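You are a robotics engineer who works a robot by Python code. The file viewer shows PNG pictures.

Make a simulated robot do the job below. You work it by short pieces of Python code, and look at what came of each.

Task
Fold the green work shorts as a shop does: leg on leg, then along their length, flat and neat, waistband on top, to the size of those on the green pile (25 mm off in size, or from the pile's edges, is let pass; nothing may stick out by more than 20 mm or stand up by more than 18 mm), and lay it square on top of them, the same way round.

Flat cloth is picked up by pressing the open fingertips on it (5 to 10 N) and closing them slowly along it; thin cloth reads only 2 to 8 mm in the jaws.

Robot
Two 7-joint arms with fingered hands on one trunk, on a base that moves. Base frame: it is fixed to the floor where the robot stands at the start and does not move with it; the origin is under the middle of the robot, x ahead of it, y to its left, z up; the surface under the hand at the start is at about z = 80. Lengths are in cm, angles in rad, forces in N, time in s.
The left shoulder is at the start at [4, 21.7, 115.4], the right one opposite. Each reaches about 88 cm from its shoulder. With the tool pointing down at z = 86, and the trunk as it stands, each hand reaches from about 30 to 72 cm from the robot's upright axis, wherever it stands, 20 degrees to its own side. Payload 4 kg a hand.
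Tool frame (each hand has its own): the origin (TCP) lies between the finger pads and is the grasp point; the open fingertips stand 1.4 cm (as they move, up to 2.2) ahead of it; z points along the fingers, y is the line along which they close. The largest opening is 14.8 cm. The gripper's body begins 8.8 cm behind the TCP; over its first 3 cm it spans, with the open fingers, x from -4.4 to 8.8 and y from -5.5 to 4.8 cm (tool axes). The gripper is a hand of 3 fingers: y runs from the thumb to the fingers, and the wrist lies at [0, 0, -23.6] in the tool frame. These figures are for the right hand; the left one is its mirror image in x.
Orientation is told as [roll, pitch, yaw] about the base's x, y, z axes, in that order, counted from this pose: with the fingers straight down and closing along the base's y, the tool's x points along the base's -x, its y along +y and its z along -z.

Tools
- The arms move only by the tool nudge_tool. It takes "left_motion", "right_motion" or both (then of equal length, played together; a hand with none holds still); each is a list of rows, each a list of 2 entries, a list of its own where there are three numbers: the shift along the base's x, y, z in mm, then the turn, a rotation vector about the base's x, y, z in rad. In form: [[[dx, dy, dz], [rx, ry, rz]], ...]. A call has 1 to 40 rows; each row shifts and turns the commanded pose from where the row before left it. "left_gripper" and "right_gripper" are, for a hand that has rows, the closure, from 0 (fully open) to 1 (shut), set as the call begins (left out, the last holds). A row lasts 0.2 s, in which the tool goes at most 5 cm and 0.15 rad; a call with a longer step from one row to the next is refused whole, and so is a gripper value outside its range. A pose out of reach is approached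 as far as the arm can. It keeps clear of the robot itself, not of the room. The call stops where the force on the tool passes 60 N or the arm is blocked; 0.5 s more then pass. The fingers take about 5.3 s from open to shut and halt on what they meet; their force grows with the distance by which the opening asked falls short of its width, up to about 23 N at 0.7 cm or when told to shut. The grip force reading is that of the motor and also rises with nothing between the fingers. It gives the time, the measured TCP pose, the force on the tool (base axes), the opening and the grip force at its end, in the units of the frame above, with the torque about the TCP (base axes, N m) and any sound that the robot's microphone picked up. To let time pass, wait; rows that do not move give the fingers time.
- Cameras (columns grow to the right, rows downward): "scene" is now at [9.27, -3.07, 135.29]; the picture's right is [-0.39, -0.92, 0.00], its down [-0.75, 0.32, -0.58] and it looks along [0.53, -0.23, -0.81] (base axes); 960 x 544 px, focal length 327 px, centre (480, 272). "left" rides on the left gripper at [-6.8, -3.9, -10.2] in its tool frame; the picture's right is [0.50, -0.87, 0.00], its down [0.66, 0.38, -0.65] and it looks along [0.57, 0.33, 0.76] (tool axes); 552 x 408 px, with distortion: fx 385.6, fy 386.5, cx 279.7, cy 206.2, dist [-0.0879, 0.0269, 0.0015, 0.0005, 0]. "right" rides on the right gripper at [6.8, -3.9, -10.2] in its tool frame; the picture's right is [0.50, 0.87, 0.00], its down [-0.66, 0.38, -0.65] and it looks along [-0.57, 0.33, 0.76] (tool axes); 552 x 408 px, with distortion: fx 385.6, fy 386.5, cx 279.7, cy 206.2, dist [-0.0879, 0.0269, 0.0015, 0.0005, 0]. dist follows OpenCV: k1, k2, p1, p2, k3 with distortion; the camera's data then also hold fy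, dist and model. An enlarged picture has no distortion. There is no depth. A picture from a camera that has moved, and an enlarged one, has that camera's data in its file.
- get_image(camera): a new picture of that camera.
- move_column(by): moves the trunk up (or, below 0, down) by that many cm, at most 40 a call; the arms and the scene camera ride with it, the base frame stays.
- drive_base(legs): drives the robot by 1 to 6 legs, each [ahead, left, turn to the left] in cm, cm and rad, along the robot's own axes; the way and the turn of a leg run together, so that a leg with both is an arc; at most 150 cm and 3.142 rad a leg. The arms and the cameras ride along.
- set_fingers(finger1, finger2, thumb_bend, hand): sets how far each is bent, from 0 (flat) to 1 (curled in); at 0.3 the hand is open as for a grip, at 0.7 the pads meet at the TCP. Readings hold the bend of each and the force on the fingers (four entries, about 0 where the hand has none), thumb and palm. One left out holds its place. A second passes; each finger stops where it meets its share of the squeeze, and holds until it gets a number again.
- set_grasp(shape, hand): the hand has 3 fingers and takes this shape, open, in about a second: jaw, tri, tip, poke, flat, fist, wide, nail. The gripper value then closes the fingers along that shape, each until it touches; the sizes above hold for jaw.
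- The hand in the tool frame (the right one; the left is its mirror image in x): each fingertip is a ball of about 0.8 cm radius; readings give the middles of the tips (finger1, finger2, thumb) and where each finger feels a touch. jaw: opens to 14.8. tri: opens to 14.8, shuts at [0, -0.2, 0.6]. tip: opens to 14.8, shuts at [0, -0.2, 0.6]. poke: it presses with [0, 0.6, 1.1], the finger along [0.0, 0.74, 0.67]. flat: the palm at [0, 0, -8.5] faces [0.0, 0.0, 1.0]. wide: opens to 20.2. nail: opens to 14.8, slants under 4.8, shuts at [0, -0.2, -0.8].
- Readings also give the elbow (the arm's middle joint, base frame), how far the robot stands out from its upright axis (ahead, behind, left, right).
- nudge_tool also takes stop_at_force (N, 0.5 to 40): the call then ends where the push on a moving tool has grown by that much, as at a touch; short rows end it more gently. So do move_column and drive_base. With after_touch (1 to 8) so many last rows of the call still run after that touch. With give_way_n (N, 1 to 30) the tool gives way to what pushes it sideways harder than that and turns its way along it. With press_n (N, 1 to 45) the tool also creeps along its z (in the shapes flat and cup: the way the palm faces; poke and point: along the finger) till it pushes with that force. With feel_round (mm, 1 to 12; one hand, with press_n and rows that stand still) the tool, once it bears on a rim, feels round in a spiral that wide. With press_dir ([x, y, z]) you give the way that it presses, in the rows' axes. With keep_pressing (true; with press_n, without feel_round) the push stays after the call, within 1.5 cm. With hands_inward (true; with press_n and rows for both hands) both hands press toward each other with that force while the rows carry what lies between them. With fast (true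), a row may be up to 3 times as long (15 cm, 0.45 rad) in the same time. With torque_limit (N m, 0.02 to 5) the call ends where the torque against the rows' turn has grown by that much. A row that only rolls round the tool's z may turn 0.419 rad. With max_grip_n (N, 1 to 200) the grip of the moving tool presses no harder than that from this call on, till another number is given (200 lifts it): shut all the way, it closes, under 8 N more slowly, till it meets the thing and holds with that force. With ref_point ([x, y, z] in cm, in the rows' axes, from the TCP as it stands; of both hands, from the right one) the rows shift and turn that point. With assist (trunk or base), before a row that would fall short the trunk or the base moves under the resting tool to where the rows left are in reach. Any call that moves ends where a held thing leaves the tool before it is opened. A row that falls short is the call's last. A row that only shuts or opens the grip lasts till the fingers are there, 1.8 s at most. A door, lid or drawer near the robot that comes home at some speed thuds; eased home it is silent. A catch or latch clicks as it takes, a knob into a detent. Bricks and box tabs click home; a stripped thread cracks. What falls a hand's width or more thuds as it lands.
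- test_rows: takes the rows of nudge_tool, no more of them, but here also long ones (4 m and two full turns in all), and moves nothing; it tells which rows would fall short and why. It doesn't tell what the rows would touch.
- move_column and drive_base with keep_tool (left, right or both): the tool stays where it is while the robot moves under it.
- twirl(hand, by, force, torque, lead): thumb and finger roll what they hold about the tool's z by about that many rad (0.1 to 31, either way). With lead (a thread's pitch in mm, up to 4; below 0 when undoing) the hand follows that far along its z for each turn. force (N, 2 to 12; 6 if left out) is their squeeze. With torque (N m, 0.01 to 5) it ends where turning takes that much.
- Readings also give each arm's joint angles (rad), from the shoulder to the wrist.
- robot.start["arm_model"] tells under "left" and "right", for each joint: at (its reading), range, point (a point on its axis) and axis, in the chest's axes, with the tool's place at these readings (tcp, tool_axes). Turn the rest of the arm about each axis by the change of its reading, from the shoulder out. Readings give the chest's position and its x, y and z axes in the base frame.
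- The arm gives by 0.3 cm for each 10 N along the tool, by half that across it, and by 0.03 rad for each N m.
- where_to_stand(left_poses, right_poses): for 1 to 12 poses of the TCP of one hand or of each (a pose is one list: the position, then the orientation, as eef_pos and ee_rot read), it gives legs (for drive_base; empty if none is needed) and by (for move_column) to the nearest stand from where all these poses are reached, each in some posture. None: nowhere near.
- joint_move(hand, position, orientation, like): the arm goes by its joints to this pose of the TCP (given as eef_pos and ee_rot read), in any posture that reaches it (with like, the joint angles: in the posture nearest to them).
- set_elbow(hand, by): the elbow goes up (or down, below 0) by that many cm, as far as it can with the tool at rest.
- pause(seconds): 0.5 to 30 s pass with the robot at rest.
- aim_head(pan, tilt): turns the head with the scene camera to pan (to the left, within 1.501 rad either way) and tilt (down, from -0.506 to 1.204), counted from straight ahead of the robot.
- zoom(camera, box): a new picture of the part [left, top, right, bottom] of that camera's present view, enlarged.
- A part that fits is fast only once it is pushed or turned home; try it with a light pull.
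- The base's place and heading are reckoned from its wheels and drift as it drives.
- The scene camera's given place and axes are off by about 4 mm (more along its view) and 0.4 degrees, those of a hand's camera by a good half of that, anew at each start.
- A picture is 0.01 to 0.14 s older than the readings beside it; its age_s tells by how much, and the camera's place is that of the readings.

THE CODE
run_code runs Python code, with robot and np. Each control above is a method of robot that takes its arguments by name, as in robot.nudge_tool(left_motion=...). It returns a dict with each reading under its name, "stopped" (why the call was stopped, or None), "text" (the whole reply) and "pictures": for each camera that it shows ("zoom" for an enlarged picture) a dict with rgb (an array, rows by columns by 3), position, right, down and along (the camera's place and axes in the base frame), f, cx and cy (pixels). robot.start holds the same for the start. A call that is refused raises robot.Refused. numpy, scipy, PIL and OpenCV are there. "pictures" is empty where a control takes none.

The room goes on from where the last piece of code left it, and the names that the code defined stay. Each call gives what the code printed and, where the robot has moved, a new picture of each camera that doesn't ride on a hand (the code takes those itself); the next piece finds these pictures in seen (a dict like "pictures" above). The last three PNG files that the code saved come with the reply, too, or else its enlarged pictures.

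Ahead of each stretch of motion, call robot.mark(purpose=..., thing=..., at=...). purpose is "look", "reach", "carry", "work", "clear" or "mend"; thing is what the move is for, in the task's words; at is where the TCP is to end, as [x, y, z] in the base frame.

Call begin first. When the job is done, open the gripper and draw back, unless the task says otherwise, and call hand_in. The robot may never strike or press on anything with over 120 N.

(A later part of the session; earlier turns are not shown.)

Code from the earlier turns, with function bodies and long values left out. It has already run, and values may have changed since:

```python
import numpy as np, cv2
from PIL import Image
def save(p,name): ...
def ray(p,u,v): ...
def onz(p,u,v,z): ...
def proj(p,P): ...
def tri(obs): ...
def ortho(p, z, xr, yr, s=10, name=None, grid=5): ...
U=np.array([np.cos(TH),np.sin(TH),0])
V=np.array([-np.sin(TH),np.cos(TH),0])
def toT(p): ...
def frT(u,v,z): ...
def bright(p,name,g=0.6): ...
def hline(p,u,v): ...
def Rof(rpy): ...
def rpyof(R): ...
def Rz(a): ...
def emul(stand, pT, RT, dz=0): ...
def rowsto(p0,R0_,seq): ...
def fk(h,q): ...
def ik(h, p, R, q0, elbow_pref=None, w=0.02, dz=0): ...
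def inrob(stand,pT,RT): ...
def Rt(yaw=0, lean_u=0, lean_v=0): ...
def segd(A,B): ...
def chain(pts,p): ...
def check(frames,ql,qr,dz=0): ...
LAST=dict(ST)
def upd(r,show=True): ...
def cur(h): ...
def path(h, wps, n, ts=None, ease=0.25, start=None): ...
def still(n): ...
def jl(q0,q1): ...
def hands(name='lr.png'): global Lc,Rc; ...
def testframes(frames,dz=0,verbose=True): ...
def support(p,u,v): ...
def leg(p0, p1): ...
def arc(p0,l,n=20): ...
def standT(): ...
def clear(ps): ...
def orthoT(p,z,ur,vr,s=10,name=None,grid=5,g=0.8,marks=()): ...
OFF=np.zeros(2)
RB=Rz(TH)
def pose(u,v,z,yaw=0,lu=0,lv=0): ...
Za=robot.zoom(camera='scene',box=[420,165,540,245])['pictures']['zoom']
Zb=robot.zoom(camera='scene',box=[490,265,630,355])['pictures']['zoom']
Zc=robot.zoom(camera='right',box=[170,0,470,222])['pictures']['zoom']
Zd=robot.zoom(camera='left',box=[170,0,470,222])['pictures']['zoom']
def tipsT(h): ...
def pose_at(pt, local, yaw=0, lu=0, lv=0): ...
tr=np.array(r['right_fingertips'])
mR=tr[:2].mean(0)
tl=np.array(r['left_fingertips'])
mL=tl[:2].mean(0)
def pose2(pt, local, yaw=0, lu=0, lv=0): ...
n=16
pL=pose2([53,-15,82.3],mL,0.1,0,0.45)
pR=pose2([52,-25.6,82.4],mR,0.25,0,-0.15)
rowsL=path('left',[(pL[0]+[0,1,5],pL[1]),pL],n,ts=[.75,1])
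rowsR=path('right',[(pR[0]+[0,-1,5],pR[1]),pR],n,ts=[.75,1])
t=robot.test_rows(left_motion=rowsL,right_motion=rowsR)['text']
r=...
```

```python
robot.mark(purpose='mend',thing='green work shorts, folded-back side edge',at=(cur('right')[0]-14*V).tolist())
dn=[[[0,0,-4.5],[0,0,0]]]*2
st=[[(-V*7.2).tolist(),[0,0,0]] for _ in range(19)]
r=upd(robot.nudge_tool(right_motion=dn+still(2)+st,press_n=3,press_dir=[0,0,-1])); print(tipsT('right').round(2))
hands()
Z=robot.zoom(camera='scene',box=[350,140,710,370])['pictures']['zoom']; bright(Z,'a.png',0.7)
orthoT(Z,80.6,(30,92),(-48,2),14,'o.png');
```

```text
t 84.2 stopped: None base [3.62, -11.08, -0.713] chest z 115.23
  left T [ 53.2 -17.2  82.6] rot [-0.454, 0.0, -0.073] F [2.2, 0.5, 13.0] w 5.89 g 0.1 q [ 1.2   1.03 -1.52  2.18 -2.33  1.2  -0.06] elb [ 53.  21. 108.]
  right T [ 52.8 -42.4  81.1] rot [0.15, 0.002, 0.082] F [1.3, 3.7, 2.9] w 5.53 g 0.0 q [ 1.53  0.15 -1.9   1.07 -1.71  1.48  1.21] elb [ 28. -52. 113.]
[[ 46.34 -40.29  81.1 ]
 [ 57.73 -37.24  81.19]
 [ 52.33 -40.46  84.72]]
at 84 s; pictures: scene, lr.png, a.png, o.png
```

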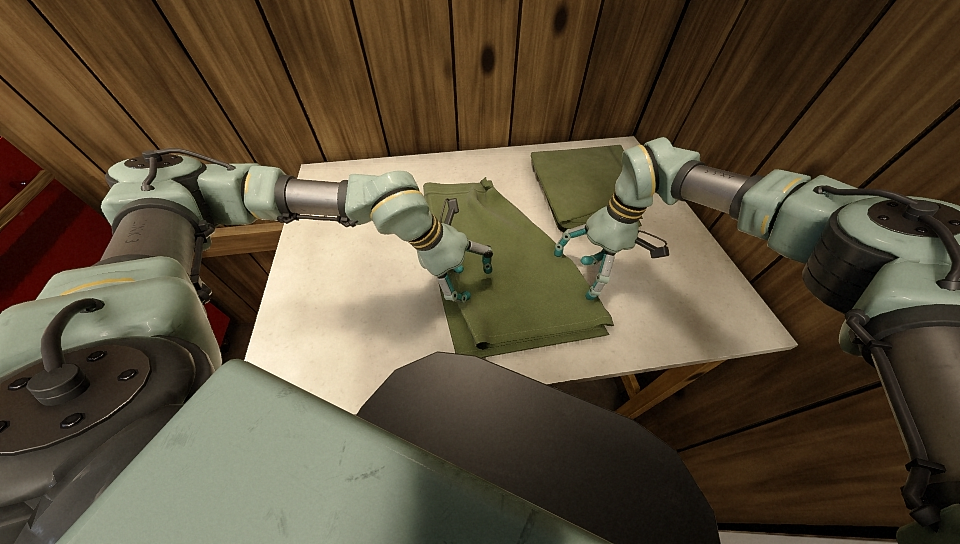

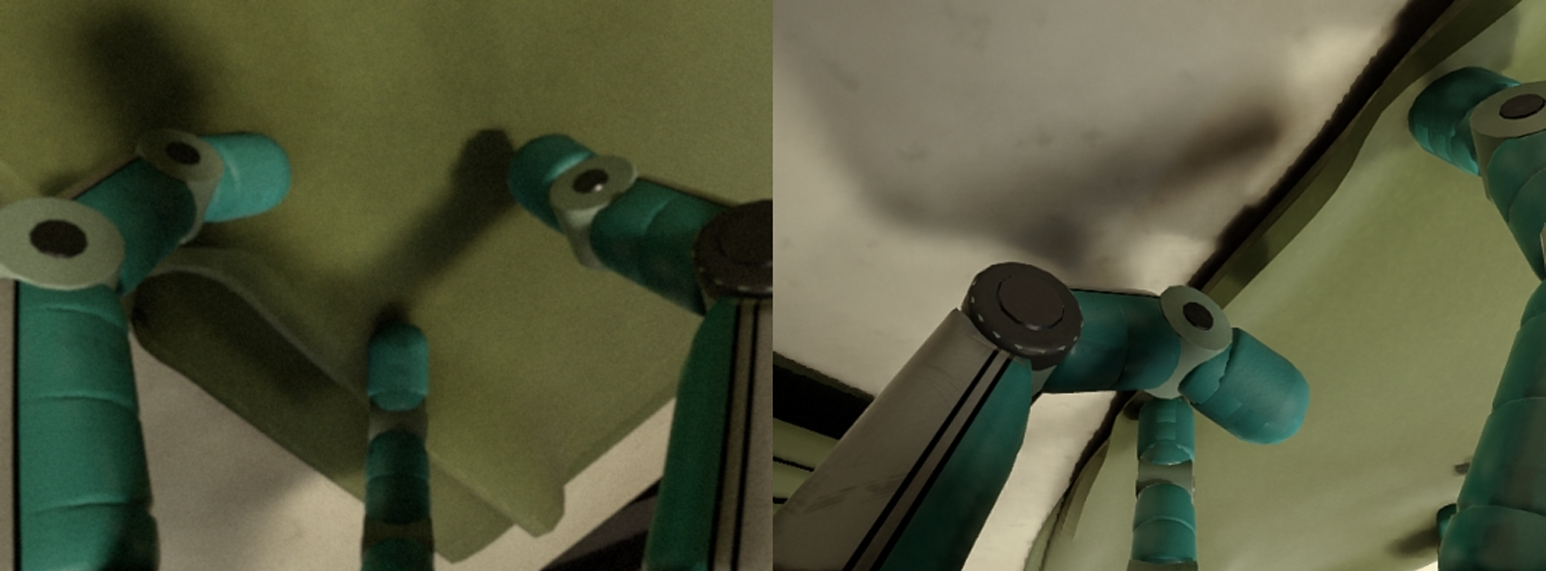

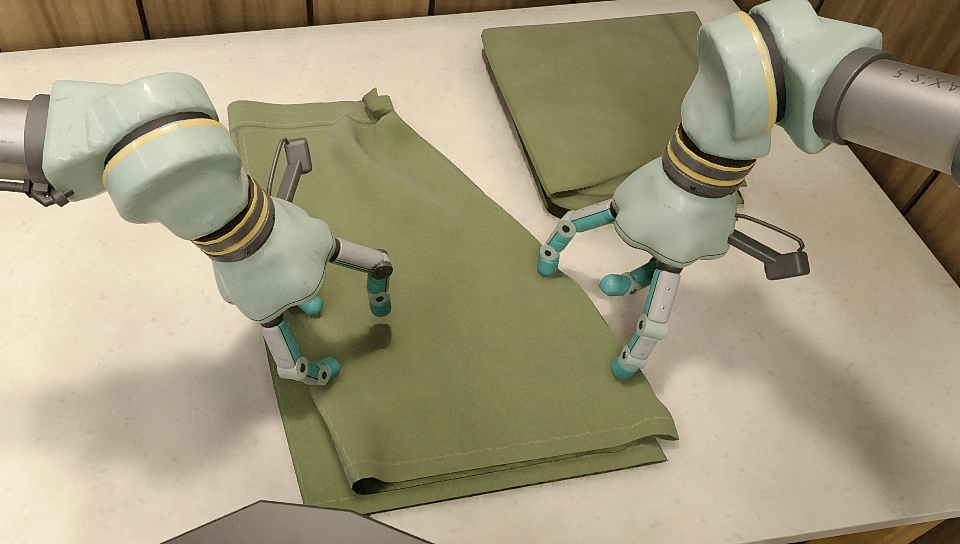

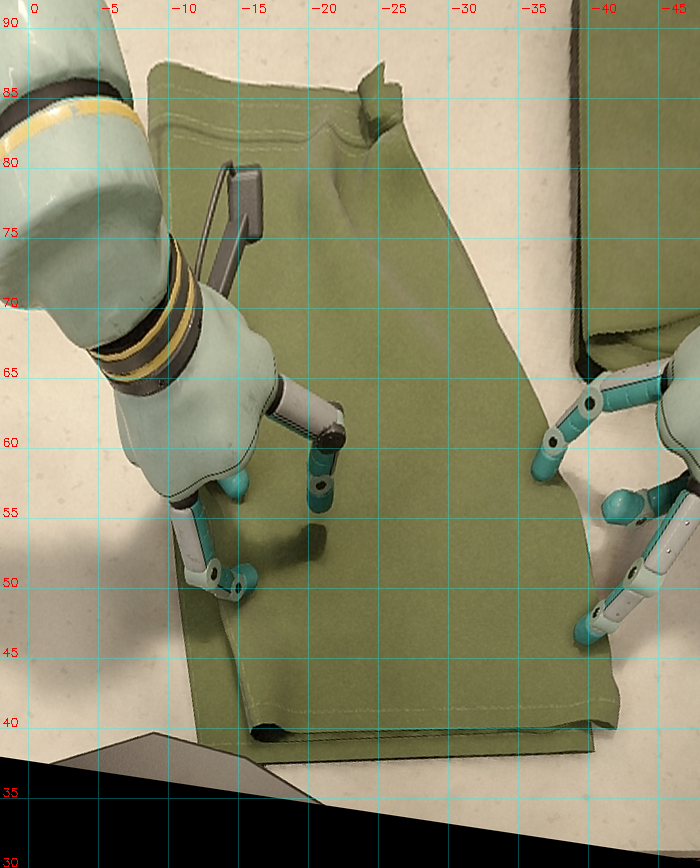

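```python
n=16
pl,Rl=cur('left'); pr,Rr=cur('right')
rowsL=path('left',[(pl+[0,0,4]+1.0*V,Rl),pose(72,-19,91,0,-.05,.1),pose(80,-21,91,0,-.15,0)],n,ts=[.2,.7,1])
rowsR=path('right',[(pr+[0,0,4],Rr),pose(48,-42,94,0.4,0,0)],n,ts=[.3,1])
t=robot.test_rows(left_motion=rowsL,right_motion=rowsR)['text']; print(t)
if 'every row' in t:
    robot.mark(purpose='mend',thing='green work shorts, crumpled waistband corner',at=pose(80,-21,91)[0].tolist())
    r=upd(robot.nudge_tool(left_motion=rowsL,right_motion=rowsR))
    hands()
    Z=robot.zoom(camera='scene',box=[350,140,710,370])['pictures']['zoom']; orthoT(Z,80.6,(30,92),(-48,2),14,'o.png')
    Za=robot.zoom(camera='scene',box=[420,160,540,240])['pictures']['zoom']; bright(Za,'a.png',0.6)
```

```text
every row is in reach
left fingertips at the last pose, as now bent (base frame): [[78.8, -33.0, 90.2], [72.4, -31.9, 89.2], [74.7, -38.0, 89.7]]
right fingertips at the last pose, as now bent (base frame): [[33.8, -47.5, 93.4], [45.2, -44.8, 93.4], [39.6, -47.3, 97.2]]
t 88.1 stopped: None base [3.62, -11.08, -0.715] chest z 115.23
  left T [ 80.  -21.   90.3] rot [0.002, -0.147, -0.173] F [0.8, -0.6, -0.5] w 5.89 g 0.1 q [ 1.61  0.44 -1.74  0.79 -2.06  1.66 -1.17] elb [ 56.  -1. 116.]
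  right T [ 48.1 -42.2  93.9] rot [-0.003, 0.002, 0.23] F [0.6, 0.3, -0.5] w 5.69 g 0.1 q [ 1.83  0.27 -1.9   1.53 -1.78  1.58  1.34] elb [ 24. -56. 124.]
at 88 s; pictures: scene, lr.png, o.png, a.png
```

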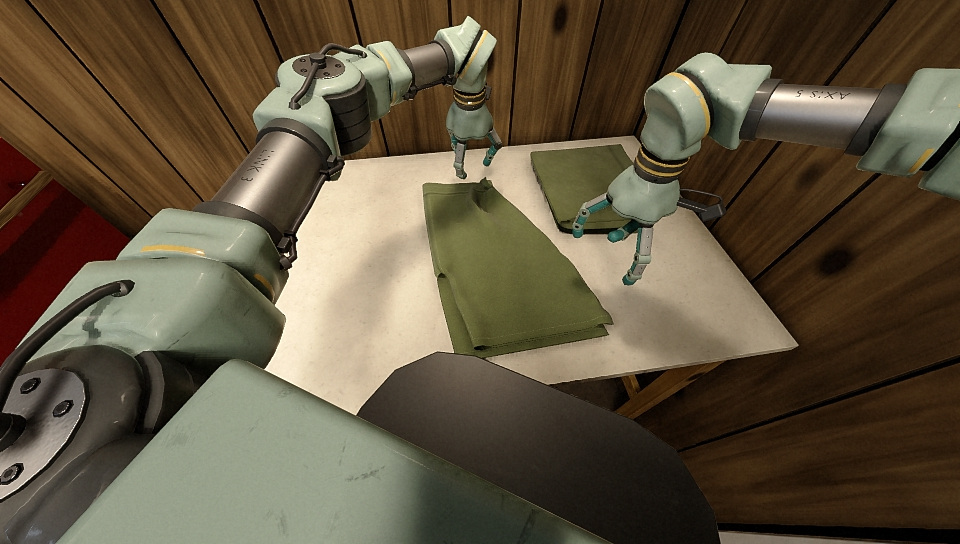

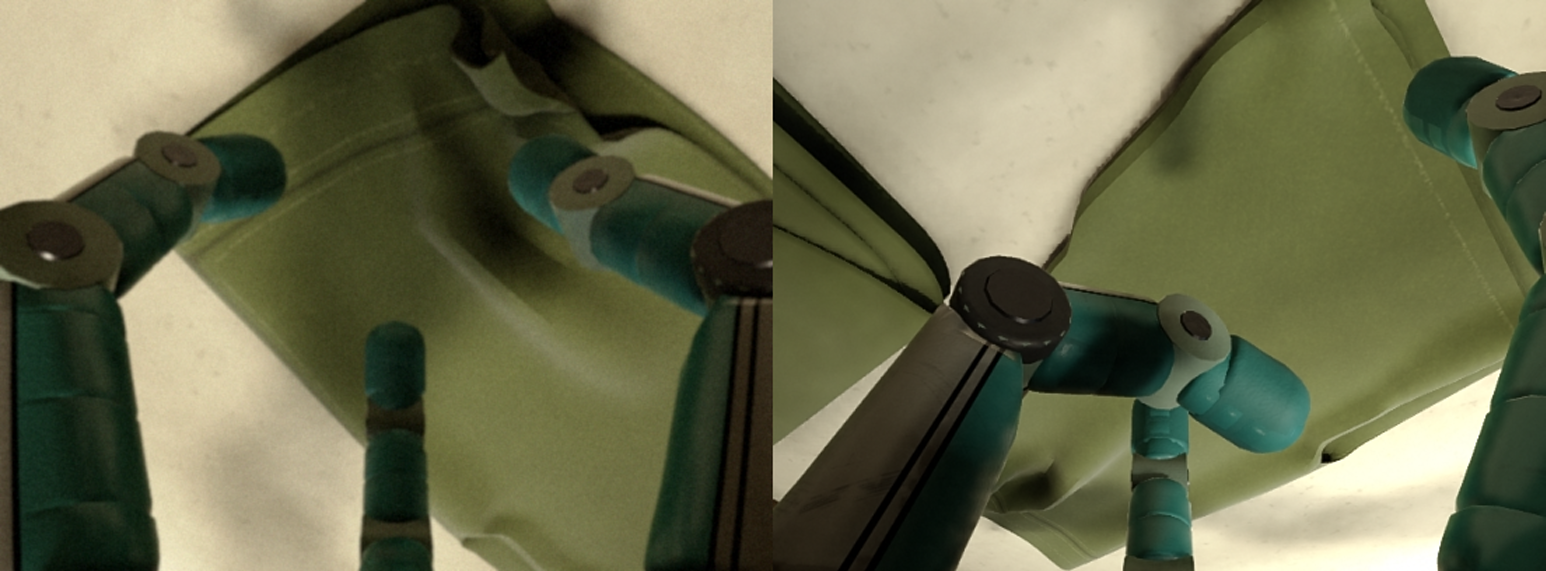

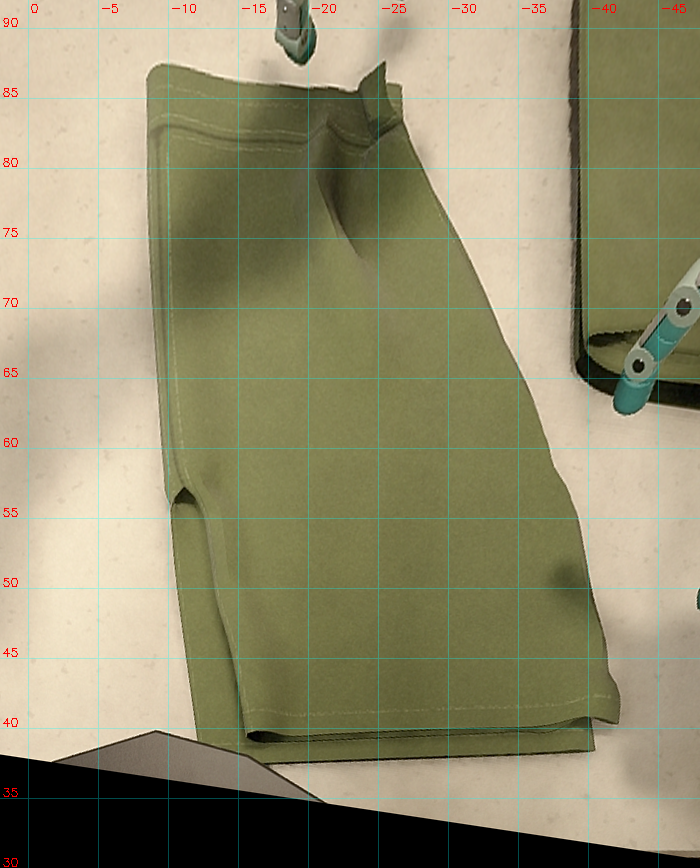

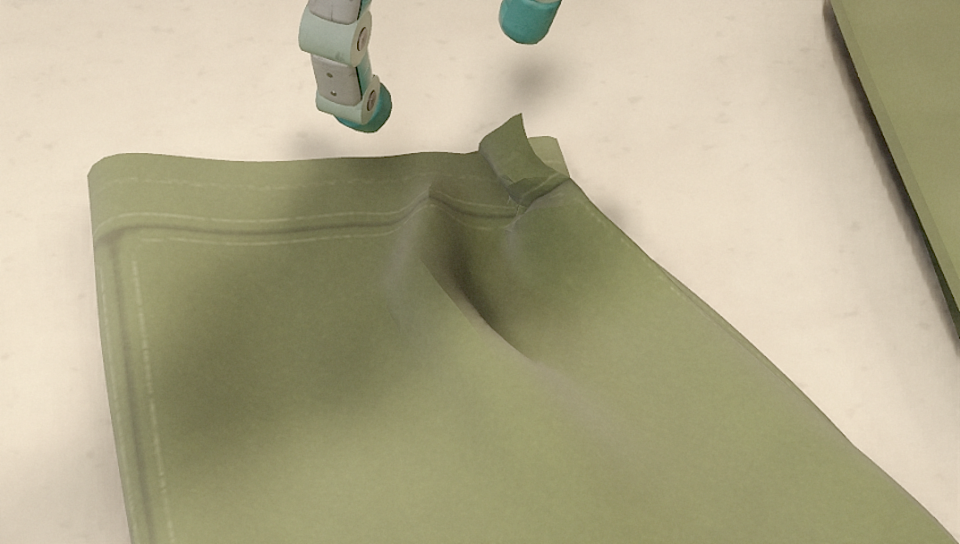

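```python
n=11
pL=pose2([82.3,-18.0,82.2],[0.8,0.5,0.6],0.03,-0.2,-0.012)
rowsL=path('left',[(pL[0]+[0,0,3.5],pL[1]),pL],n,ts=[.6,1])
t=robot.test_rows(left_motion=rowsL+[[[0,0,-12],[0,0,0]]])['text']; print(t)
if 'every row' in t:
    robot.mark(purpose='mend',thing='green work shorts, crumpled waistband corner',at=(pL[0]-[0,0,1]).tolist())
    r=upd(robot.nudge_tool(left_motion=rowsL,left_gripper=0.95))
    r=upd(robot.nudge_tool(left_motion=still(7),press_n=12,press_dir=[0,0,-1])); print(tipsT('left').round(2),LAST['left_bend'])
    hands()
    Za=robot.zoom(camera='scene',box=[420,160,540,240])['pictures']['zoom']; bright(Za,'a.png',0.6)
```

```text
every row is in reach
left fingertips at the last pose, as now bent (base frame): [[82.2, -30.8, 81.8], [75.9, -29.9, 80.5], [78.2, -36.0, 81.1]]
t 91.7 stopped: None base [3.62, -11.08, -0.715] chest z 115.23
  left T [ 82.9 -18.5  83. ] rot [0.009, -0.201, -0.138] F [0.8, -0.6, -0.6] w 0.83 g 0.1 q [ 1.47  0.42 -1.72  0.64 -2.06  1.48 -1.16] elb [ 56.  -2. 111.]
  right T [ 48.1 -42.2  93.9] rot [-0.003, 0.002, 0.23] F [0.5, 0.6, -0.3] w 5.78 g 0.0 q [ 1.83  0.27 -1.9   1.53 -1.78  1.58  1.34] elb [ 24. -56. 124.]
t 93.8 stopped: None base [3.62, -11.08, -0.713] chest z 115.23
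  left T [ 82.9 -18.5  81.9] rot [0.005, -0.202, -0.134] F [-0.1, 1.7, 12.3] w 0.85 g 0.0 q [ 1.45  0.4  -1.71  0.6  -2.05  1.46 -1.17] elb [ 56.  -2. 111.]
  right T [ 48.  -42.2  93.9] rot [-0.003, 0.0, 0.23] F [0.2, 0.0, -0.4] w 5.63 g 0.0 q [ 1.83  0.27 -1.91  1.52 -1.78  1.58  1.33] elb [ 24. -56. 124.]
[[ 84.03 -17.86  81.5 ]
 [ 82.15 -18.01  81.29]
 [ 83.04 -19.6   81.4 ]] [0.68, 0.7, 0.68]
at 94 s; pictures: scene, lr.png, a.png
```

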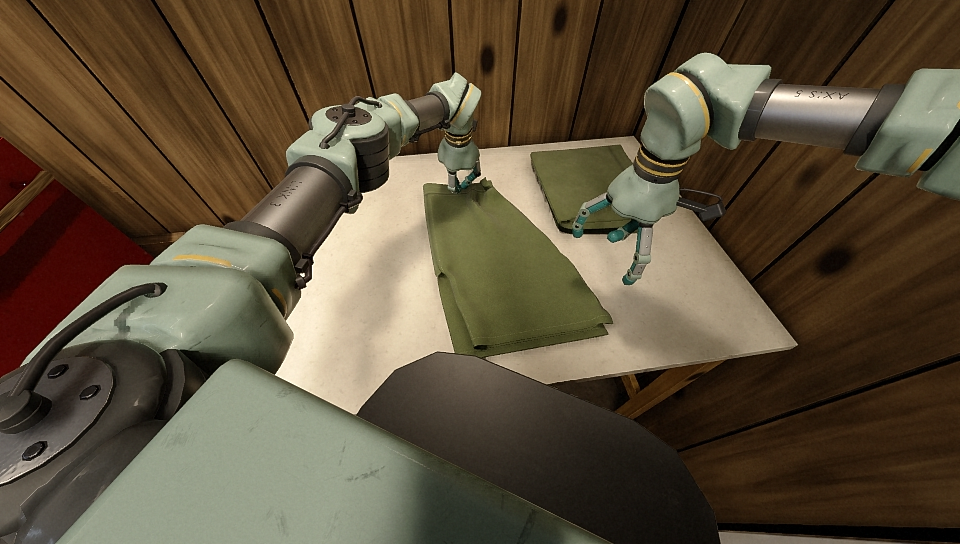

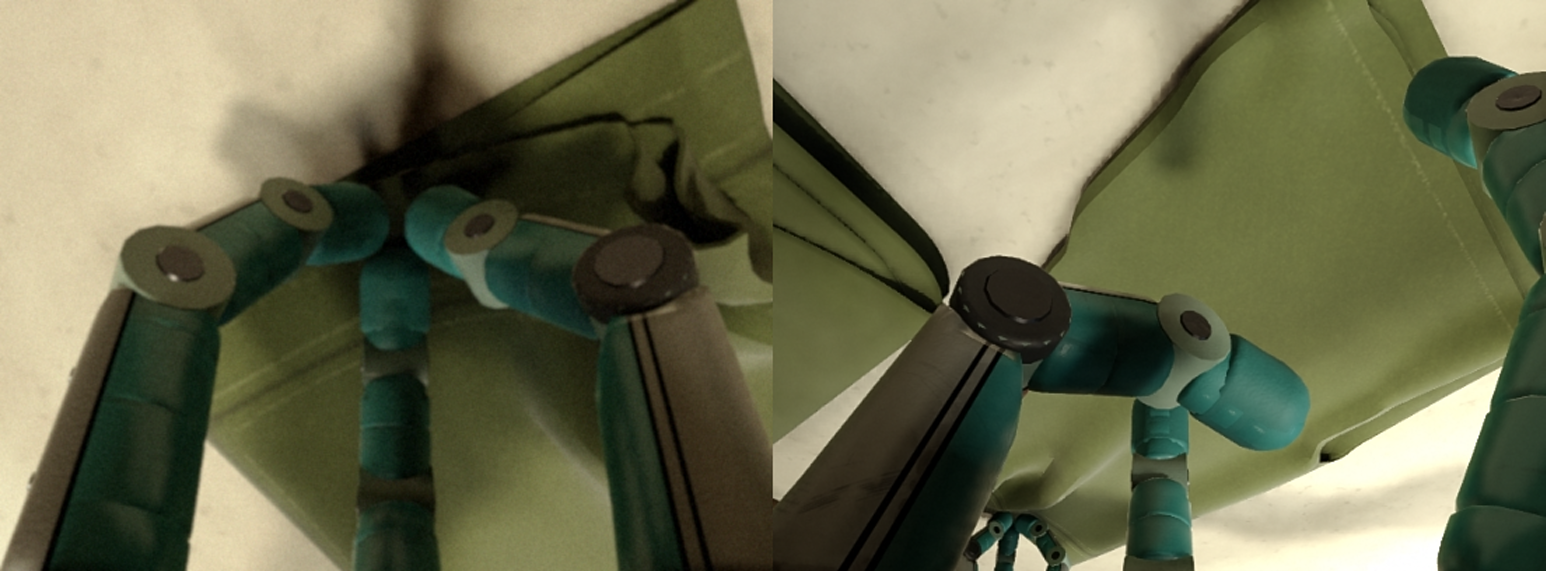

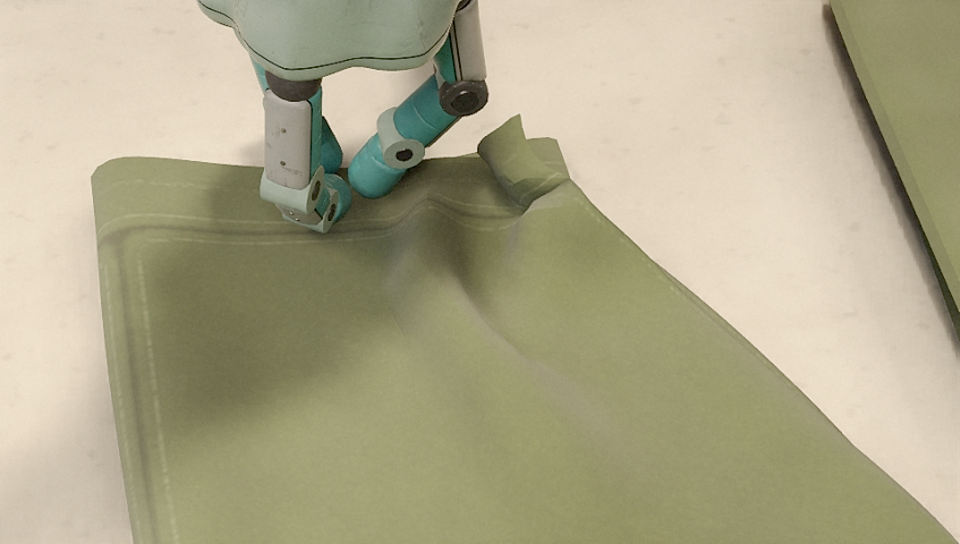

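```python
orthoT(Lc,80.8,(72,90),(-32,-12),40,'o.png',grid=2,g=0.5)
zz=robot.zoom(camera='left',box=[340,20,552,220])['pictures']['zoom']; bright(zz,'b.png',0.45)
print(toT(tri([(Lc,620/1.4,120/1.4),(Za,478,153)])[0]),toT(tri([(Lc,677/1.4,142/1.4),(Za,520,115)])[0]))
```

```text
[ 83.83108173 -23.79835207  81.94537401] [ 83.57537251 -24.83944807  83.61272924]
at 94 s; pictures: o.png, b.png
```

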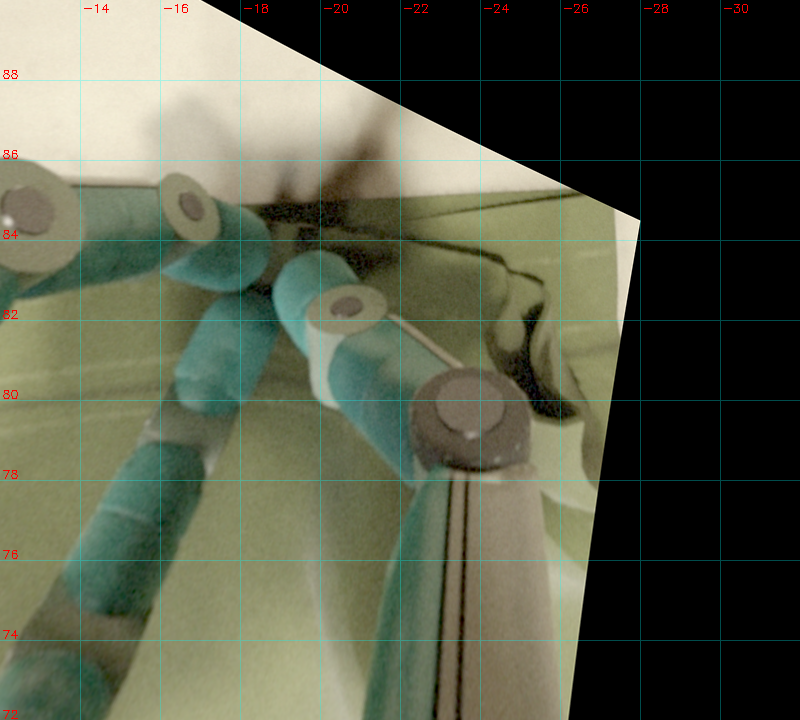

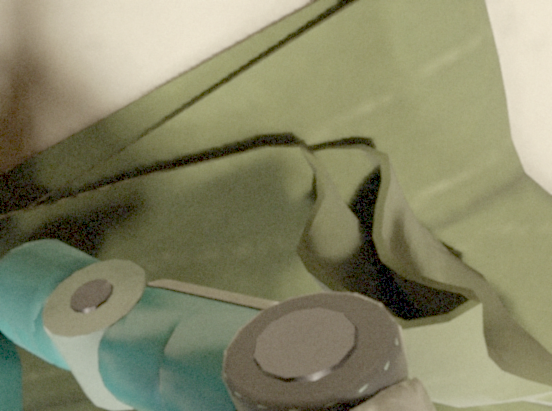

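```python
r=upd(robot.set_fingers(thumb_bend=0.3,hand='left')); print(tipsT('left').round(2),LAST['left_bend'],LAST['left_moment'])
hands()
Za=robot.zoom(camera='scene',box=[420,160,540,240])['pictures']['zoom']; bright(Za,'a.png',0.6)
```

```text
t 95.2 stopped: None base [3.62, -11.08, -0.715] chest z 115.23
  left T [ 83.  -18.5  81.9] rot [-0.004, -0.204, -0.133] F [0.2, 3.0, 11.7] w 4.3 g 0.2 q [ 1.44  0.41 -1.7   0.6  -2.05  1.45 -1.17] elb [ 56.  -2. 111.]
  right T [ 48.  -42.2  93.9] rot [-0.003, 0.0, 0.23] F [0.4, 0.4, -0.2] w 5.63 g 0.0 q [ 1.83  0.27 -1.91  1.52 -1.78  1.58  1.33] elb [ 24. -56. 124.]
[[ 84.13 -17.86  81.52]
 [ 82.32 -18.48  81.26]
 [ 83.23 -23.74  81.22]] [0.68, 0.7, 0.44] [-0.29, 0.09, 0.04]
at 95 s; pictures: scene, lr.png, a.png
```

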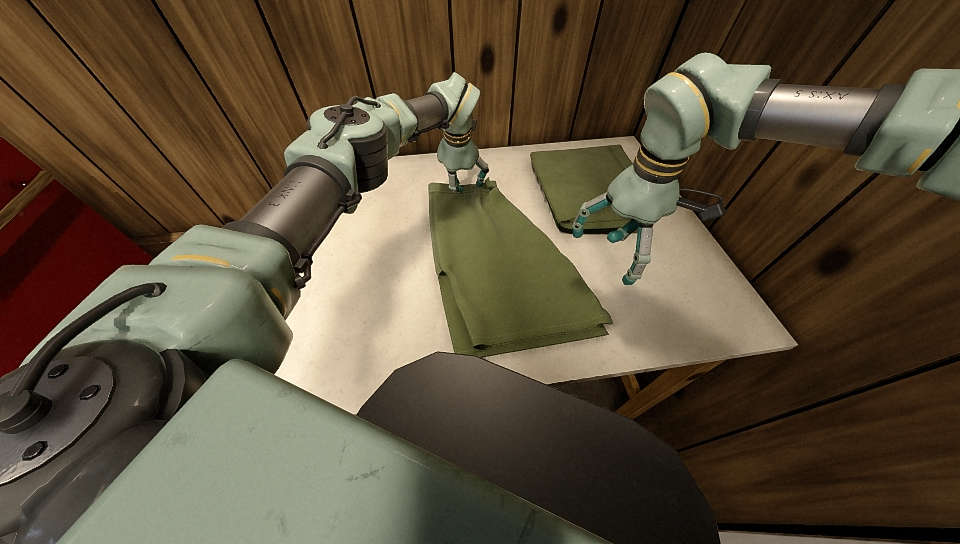

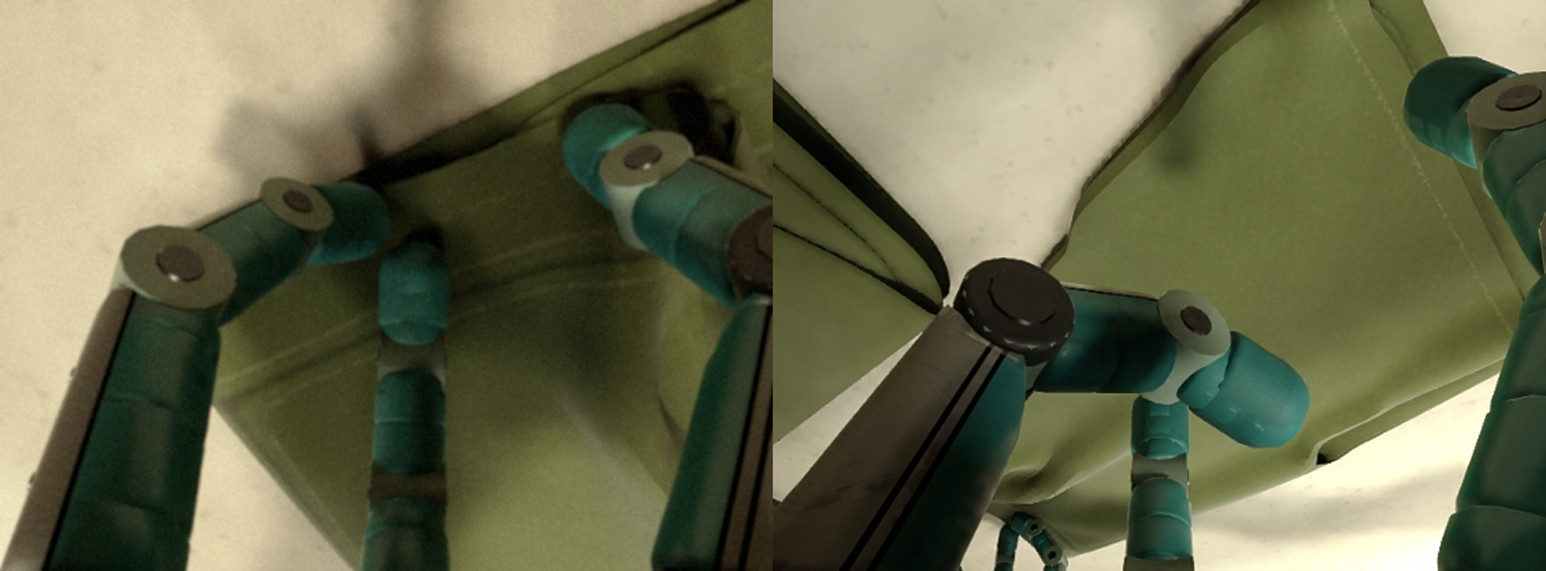

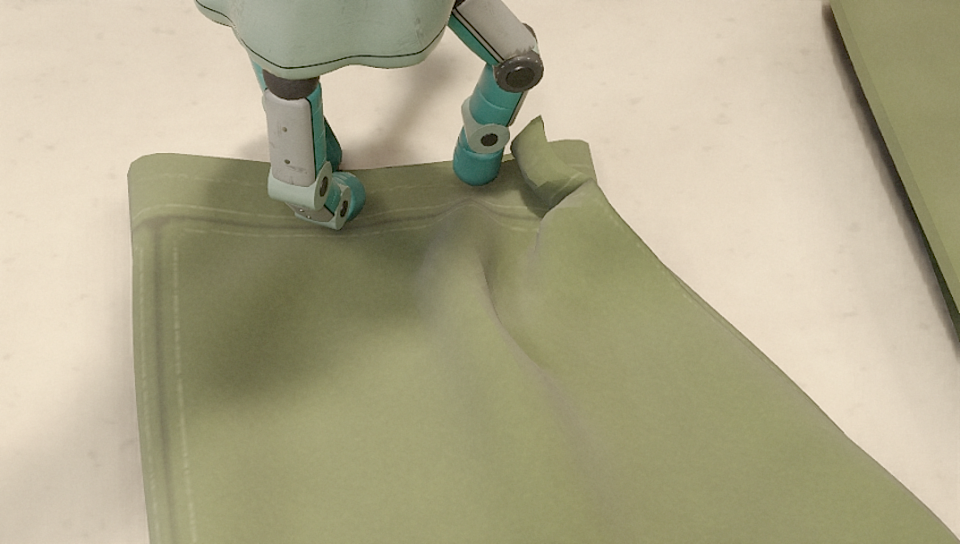

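```python
tp=tipsT('left'); ref=(frT(*tp[1])-cur('left')[0]).tolist()
rows=[[[0,0,0],(-U*0.016).tolist()]]*2+still(1)
r=upd(robot.nudge_tool(left_motion=rows,ref_point=ref)); print(tipsT('left').round(2),LAST['left_bend'],LAST['left_moment'])
r=upd(robot.set_fingers(thumb_bend=0.26,hand='left')); print(tipsT('left').round(2),LAST['left_bend'],LAST['left_moment'])
hands()
Za=robot.zoom(camera='scene',box=[420,160,540,240])['pictures']['zoom']; bright(Za,'a.png',0.6)
```

```text
t 96.5 stopped: None base [3.62, -11.09, -0.715] chest z 115.23
  left T [ 82.9 -18.5  81.9] rot [-0.033, -0.203, -0.124] F [0.8, 0.6, 9.6] w 6.14 g 0.0 q [ 1.44  0.44 -1.69  0.65 -2.05  1.43 -1.14] elb [ 56.  -1. 110.]
  right T [ 48.  -42.2  93.9] rot [-0.003, 0.0, 0.23] F [0.5, 0.6, -0.7] w 5.67 g 0.0 q [ 1.83  0.27 -1.9   1.52 -1.78  1.58  1.33] elb [ 24. -56. 124.]
[[ 84.04 -17.88  81.45]
 [ 82.29 -18.5   81.31]
 [ 83.35 -25.53  81.34]] [0.68, 0.71, 0.36] [-0.11, 0.2, 0.04]
t 98.0 stopped: None base [3.62, -11.08, -0.715] chest z 115.23
  left T [ 82.8 -18.5  81.8] rot [-0.028, -0.203, -0.126] F [0.4, 0.1, 9.0] w 8.3 g 0.0 q [ 1.44  0.44 -1.69  0.65 -2.05  1.43 -1.14] elb [ 56.  -1. 110.]
  right T [ 48.  -42.2  93.9] rot [-0.003, 0.0, 0.23] F [0.4, 0.1, -0.5] w 5.63 g 0.1 q [ 1.83  0.27 -1.9   1.52 -1.78  1.58  1.33] elb [ 24. -56. 124.]
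[[ 83.98 -17.91  81.41]
 [ 82.15 -18.53  81.3 ]
 [ 83.21 -27.72  81.86]] [0.68, 0.71, 0.31] [-0.03, 0.22, 0.01]
at 98 s; pictures: scene, lr.png, a.png
```

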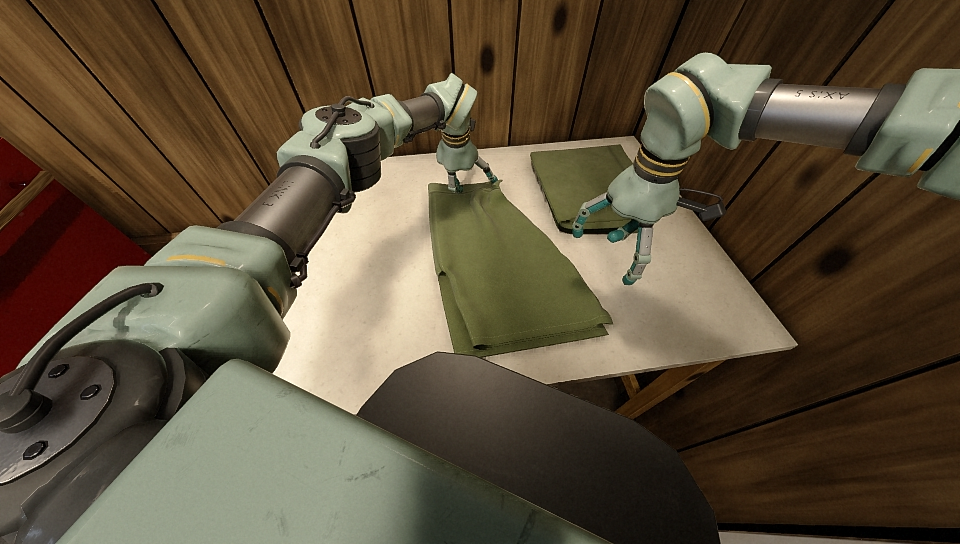

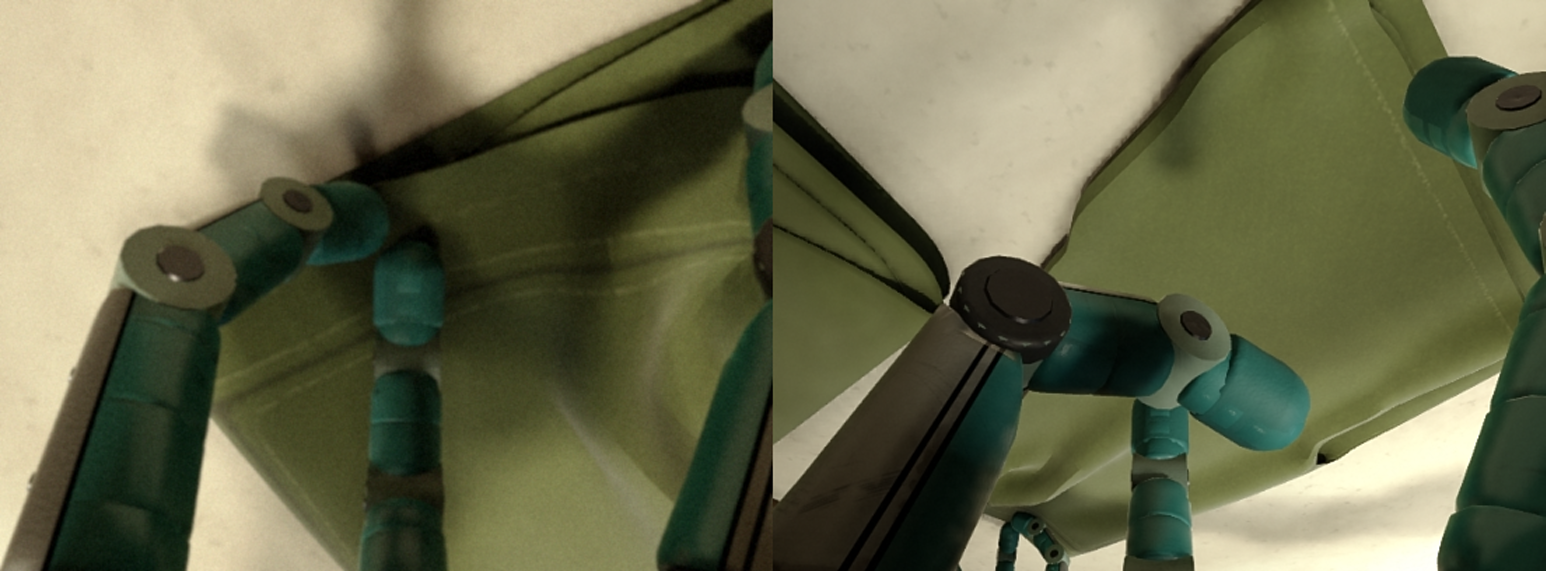

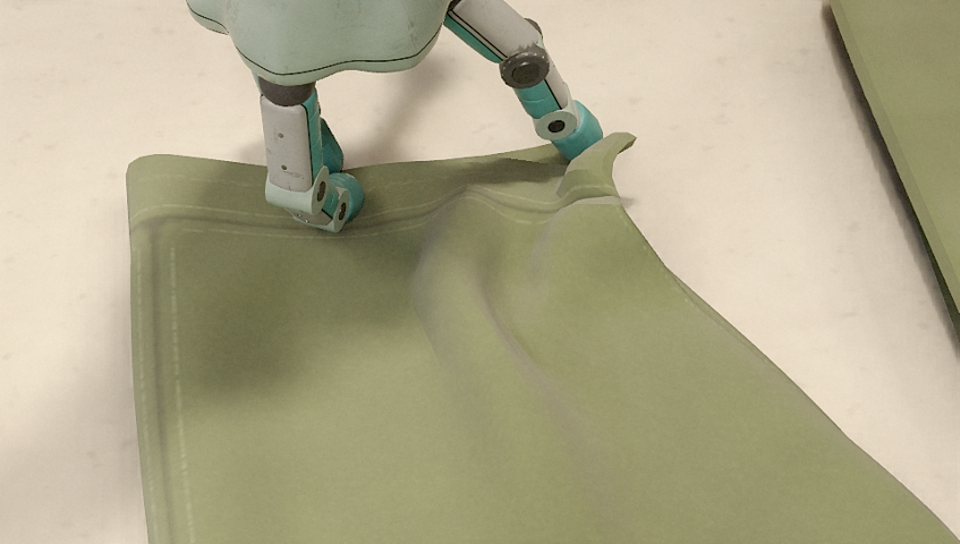

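```python
pl,Rl=cur('left')
rowsL=path('left',[(pl+[0,0,3.5],Rl),pose(81,-23,88.5,0,-.25,0)],8,ts=[.45,1])
t=robot.test_rows(left_motion=rowsL)['text']; print(t)
if 'every row' in t:
    r=upd(robot.nudge_tool(left_motion=rowsL))
    hands()
    zz=robot.zoom(camera='left',box=[230,0,450,163])['pictures']['zoom']; Zl=zz
    Image.fromarray(cv2.resize(np.clip((zz['rgb']/255.)**0.45*255,0,255).astype(np.uint8),None,fx=1.6,fy=1.6,interpolation=cv2.INTER_CUBIC)).save('b.png')
    Za=robot.zoom(camera='scene',box=[440,160,540,220])['pictures']['zoom']; bright(Za,'a.png',0.6)
```

```text
every row is in reach
left fingertips at the last pose, as now bent (base frame): [[77.2, -35.9, 87.6], [75.4, -36.1, 87.3], [74.5, -45.4, 87.6]]
t 99.5 stopped: stopped in row 6 (left hand): the held thing left the tool; the commanded pose is now the measured one base [3.62, -11.08, -0.713] chest z 115.23
  left T [ 82.5 -19.3  86.1] rot [-0.01, -0.222, -0.15] F [1.0, 0.4, -1.3] w 8.3 g 0.1 q [ 1.53  0.47 -1.73  0.77 -2.08  1.51 -1.1 ] elb [ 56.  -0. 113.]
  right T [ 48.1 -42.2  93.9] rot [-0.003, 0.0, 0.23] F [0.7, 0.5, -0.8] w 5.6 g 0.1 q [ 1.83  0.27 -1.9   1.53 -1.78  1.58  1.34] elb [ 24. -56. 124.]
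at 100 s; pictures: scene, lr.png, b.png, a.png
```

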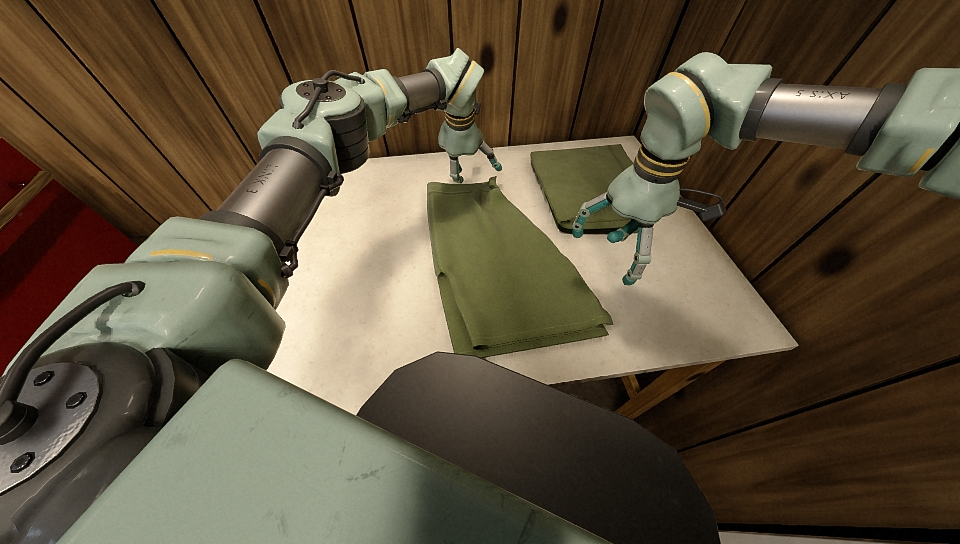

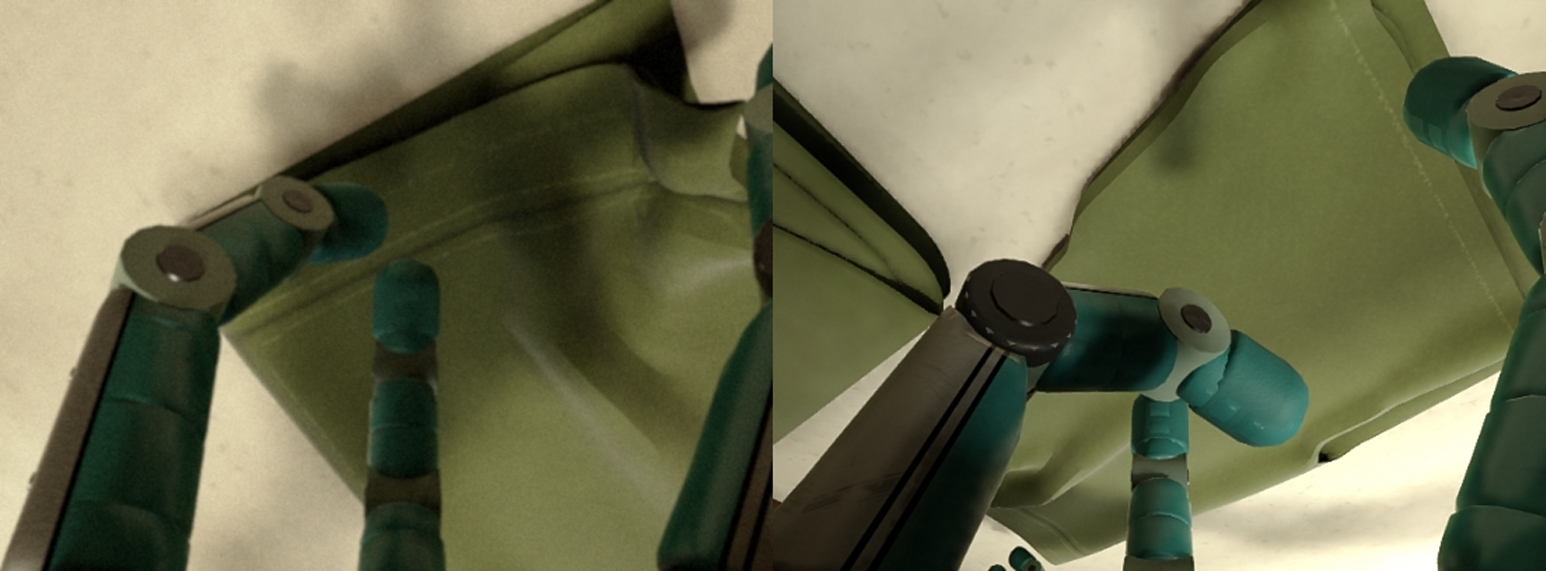

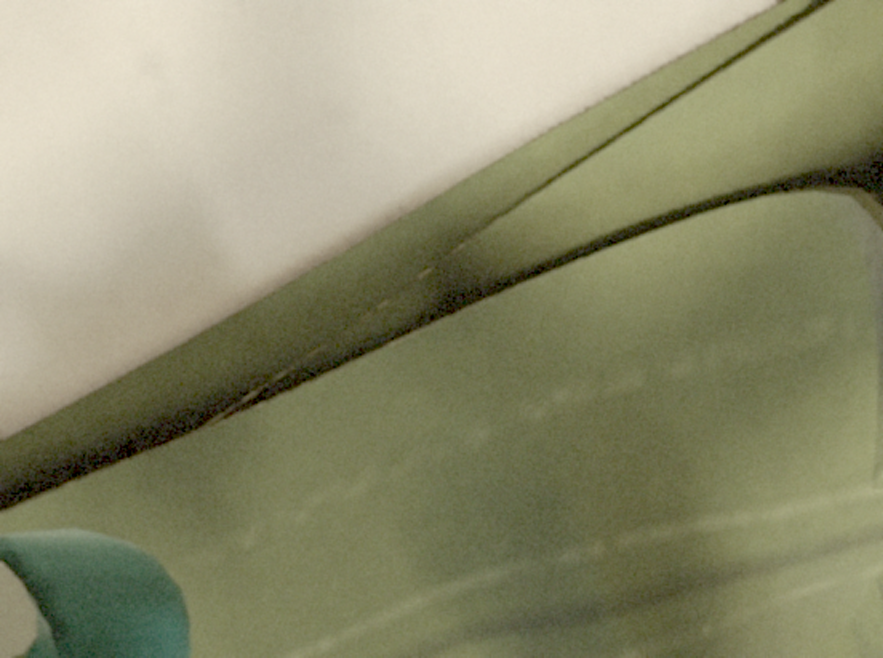

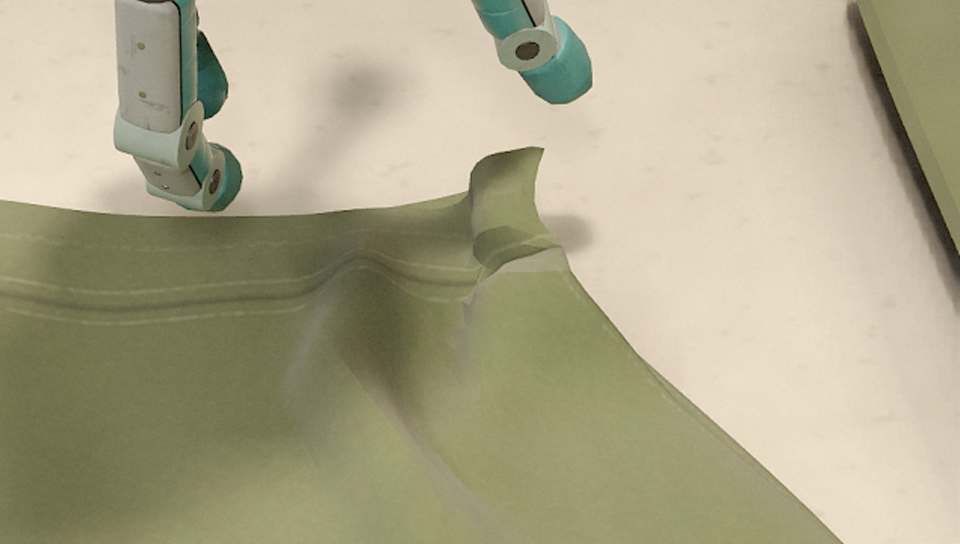

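```python
rowsL=path('left',[pose(82,-23,88.3,0,-.3,0.06),pose(81.6,-27,88,0,-.36,0.14)],12,ts=[.5,1])
t=robot.test_rows(left_motion=rowsL+[[[0,0,-30],[0,0,0]]]*2)['text']; print(t)
def zoomsave(cam,box,name,g=0.5,fx=1.6):
    zz=robot.zoom(camera=cam,box=box)['pictures']['zoom']
    Image.fromarray(cv2.resize(np.clip((zz['rgb']/255.)**g*255,0,255).astype(np.uint8),None,fx=fx,fy=fx,interpolation=cv2.INTER_CUBIC)).save(name); return zz
if 'every row' in t:
    robot.mark(purpose='mend',thing='green work shorts, crumpled waistband corner',at=pose(82,-27,82)[0].tolist())
    r=upd(robot.nudge_tool(left_motion=rowsL,left_gripper=0.9))
    hands()
    Zl=zoomsave('left',[170,0,420,185],'b.png',0.45)
    Za=zoomsave('scene',[440,150,540,210],'a.png',0.6,1)
```

```text
every row is in reach
left fingertips at the last pose, as now bent (base frame): [[77.2, -40.1, 81.7], [74.9, -39.9, 80.5], [74.2, -49.4, 83.0]]
t 103.5 stopped: None base [3.62, -11.08, -0.715] chest z 115.23
  left T [ 81.7 -27.   87.9] rot [-0.147, -0.356, -0.145] F [1.3, 0.5, -0.8] w 1.46 g 0.1 q [ 1.53  0.43 -1.68  0.92 -2.16  1.35 -0.85] elb [ 56.  -1. 114.]
  right T [ 48.1 -42.2  93.9] rot [-0.003, 0.002, 0.23] F [0.6, 0.4, -0.4] w 5.69 g 0.0 q [ 1.83  0.27 -1.9   1.53 -1.78  1.58  1.34] elb [ 24. -56. 124.]
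at 103 s; pictures: scene, lr.png, b.png, a.png
```

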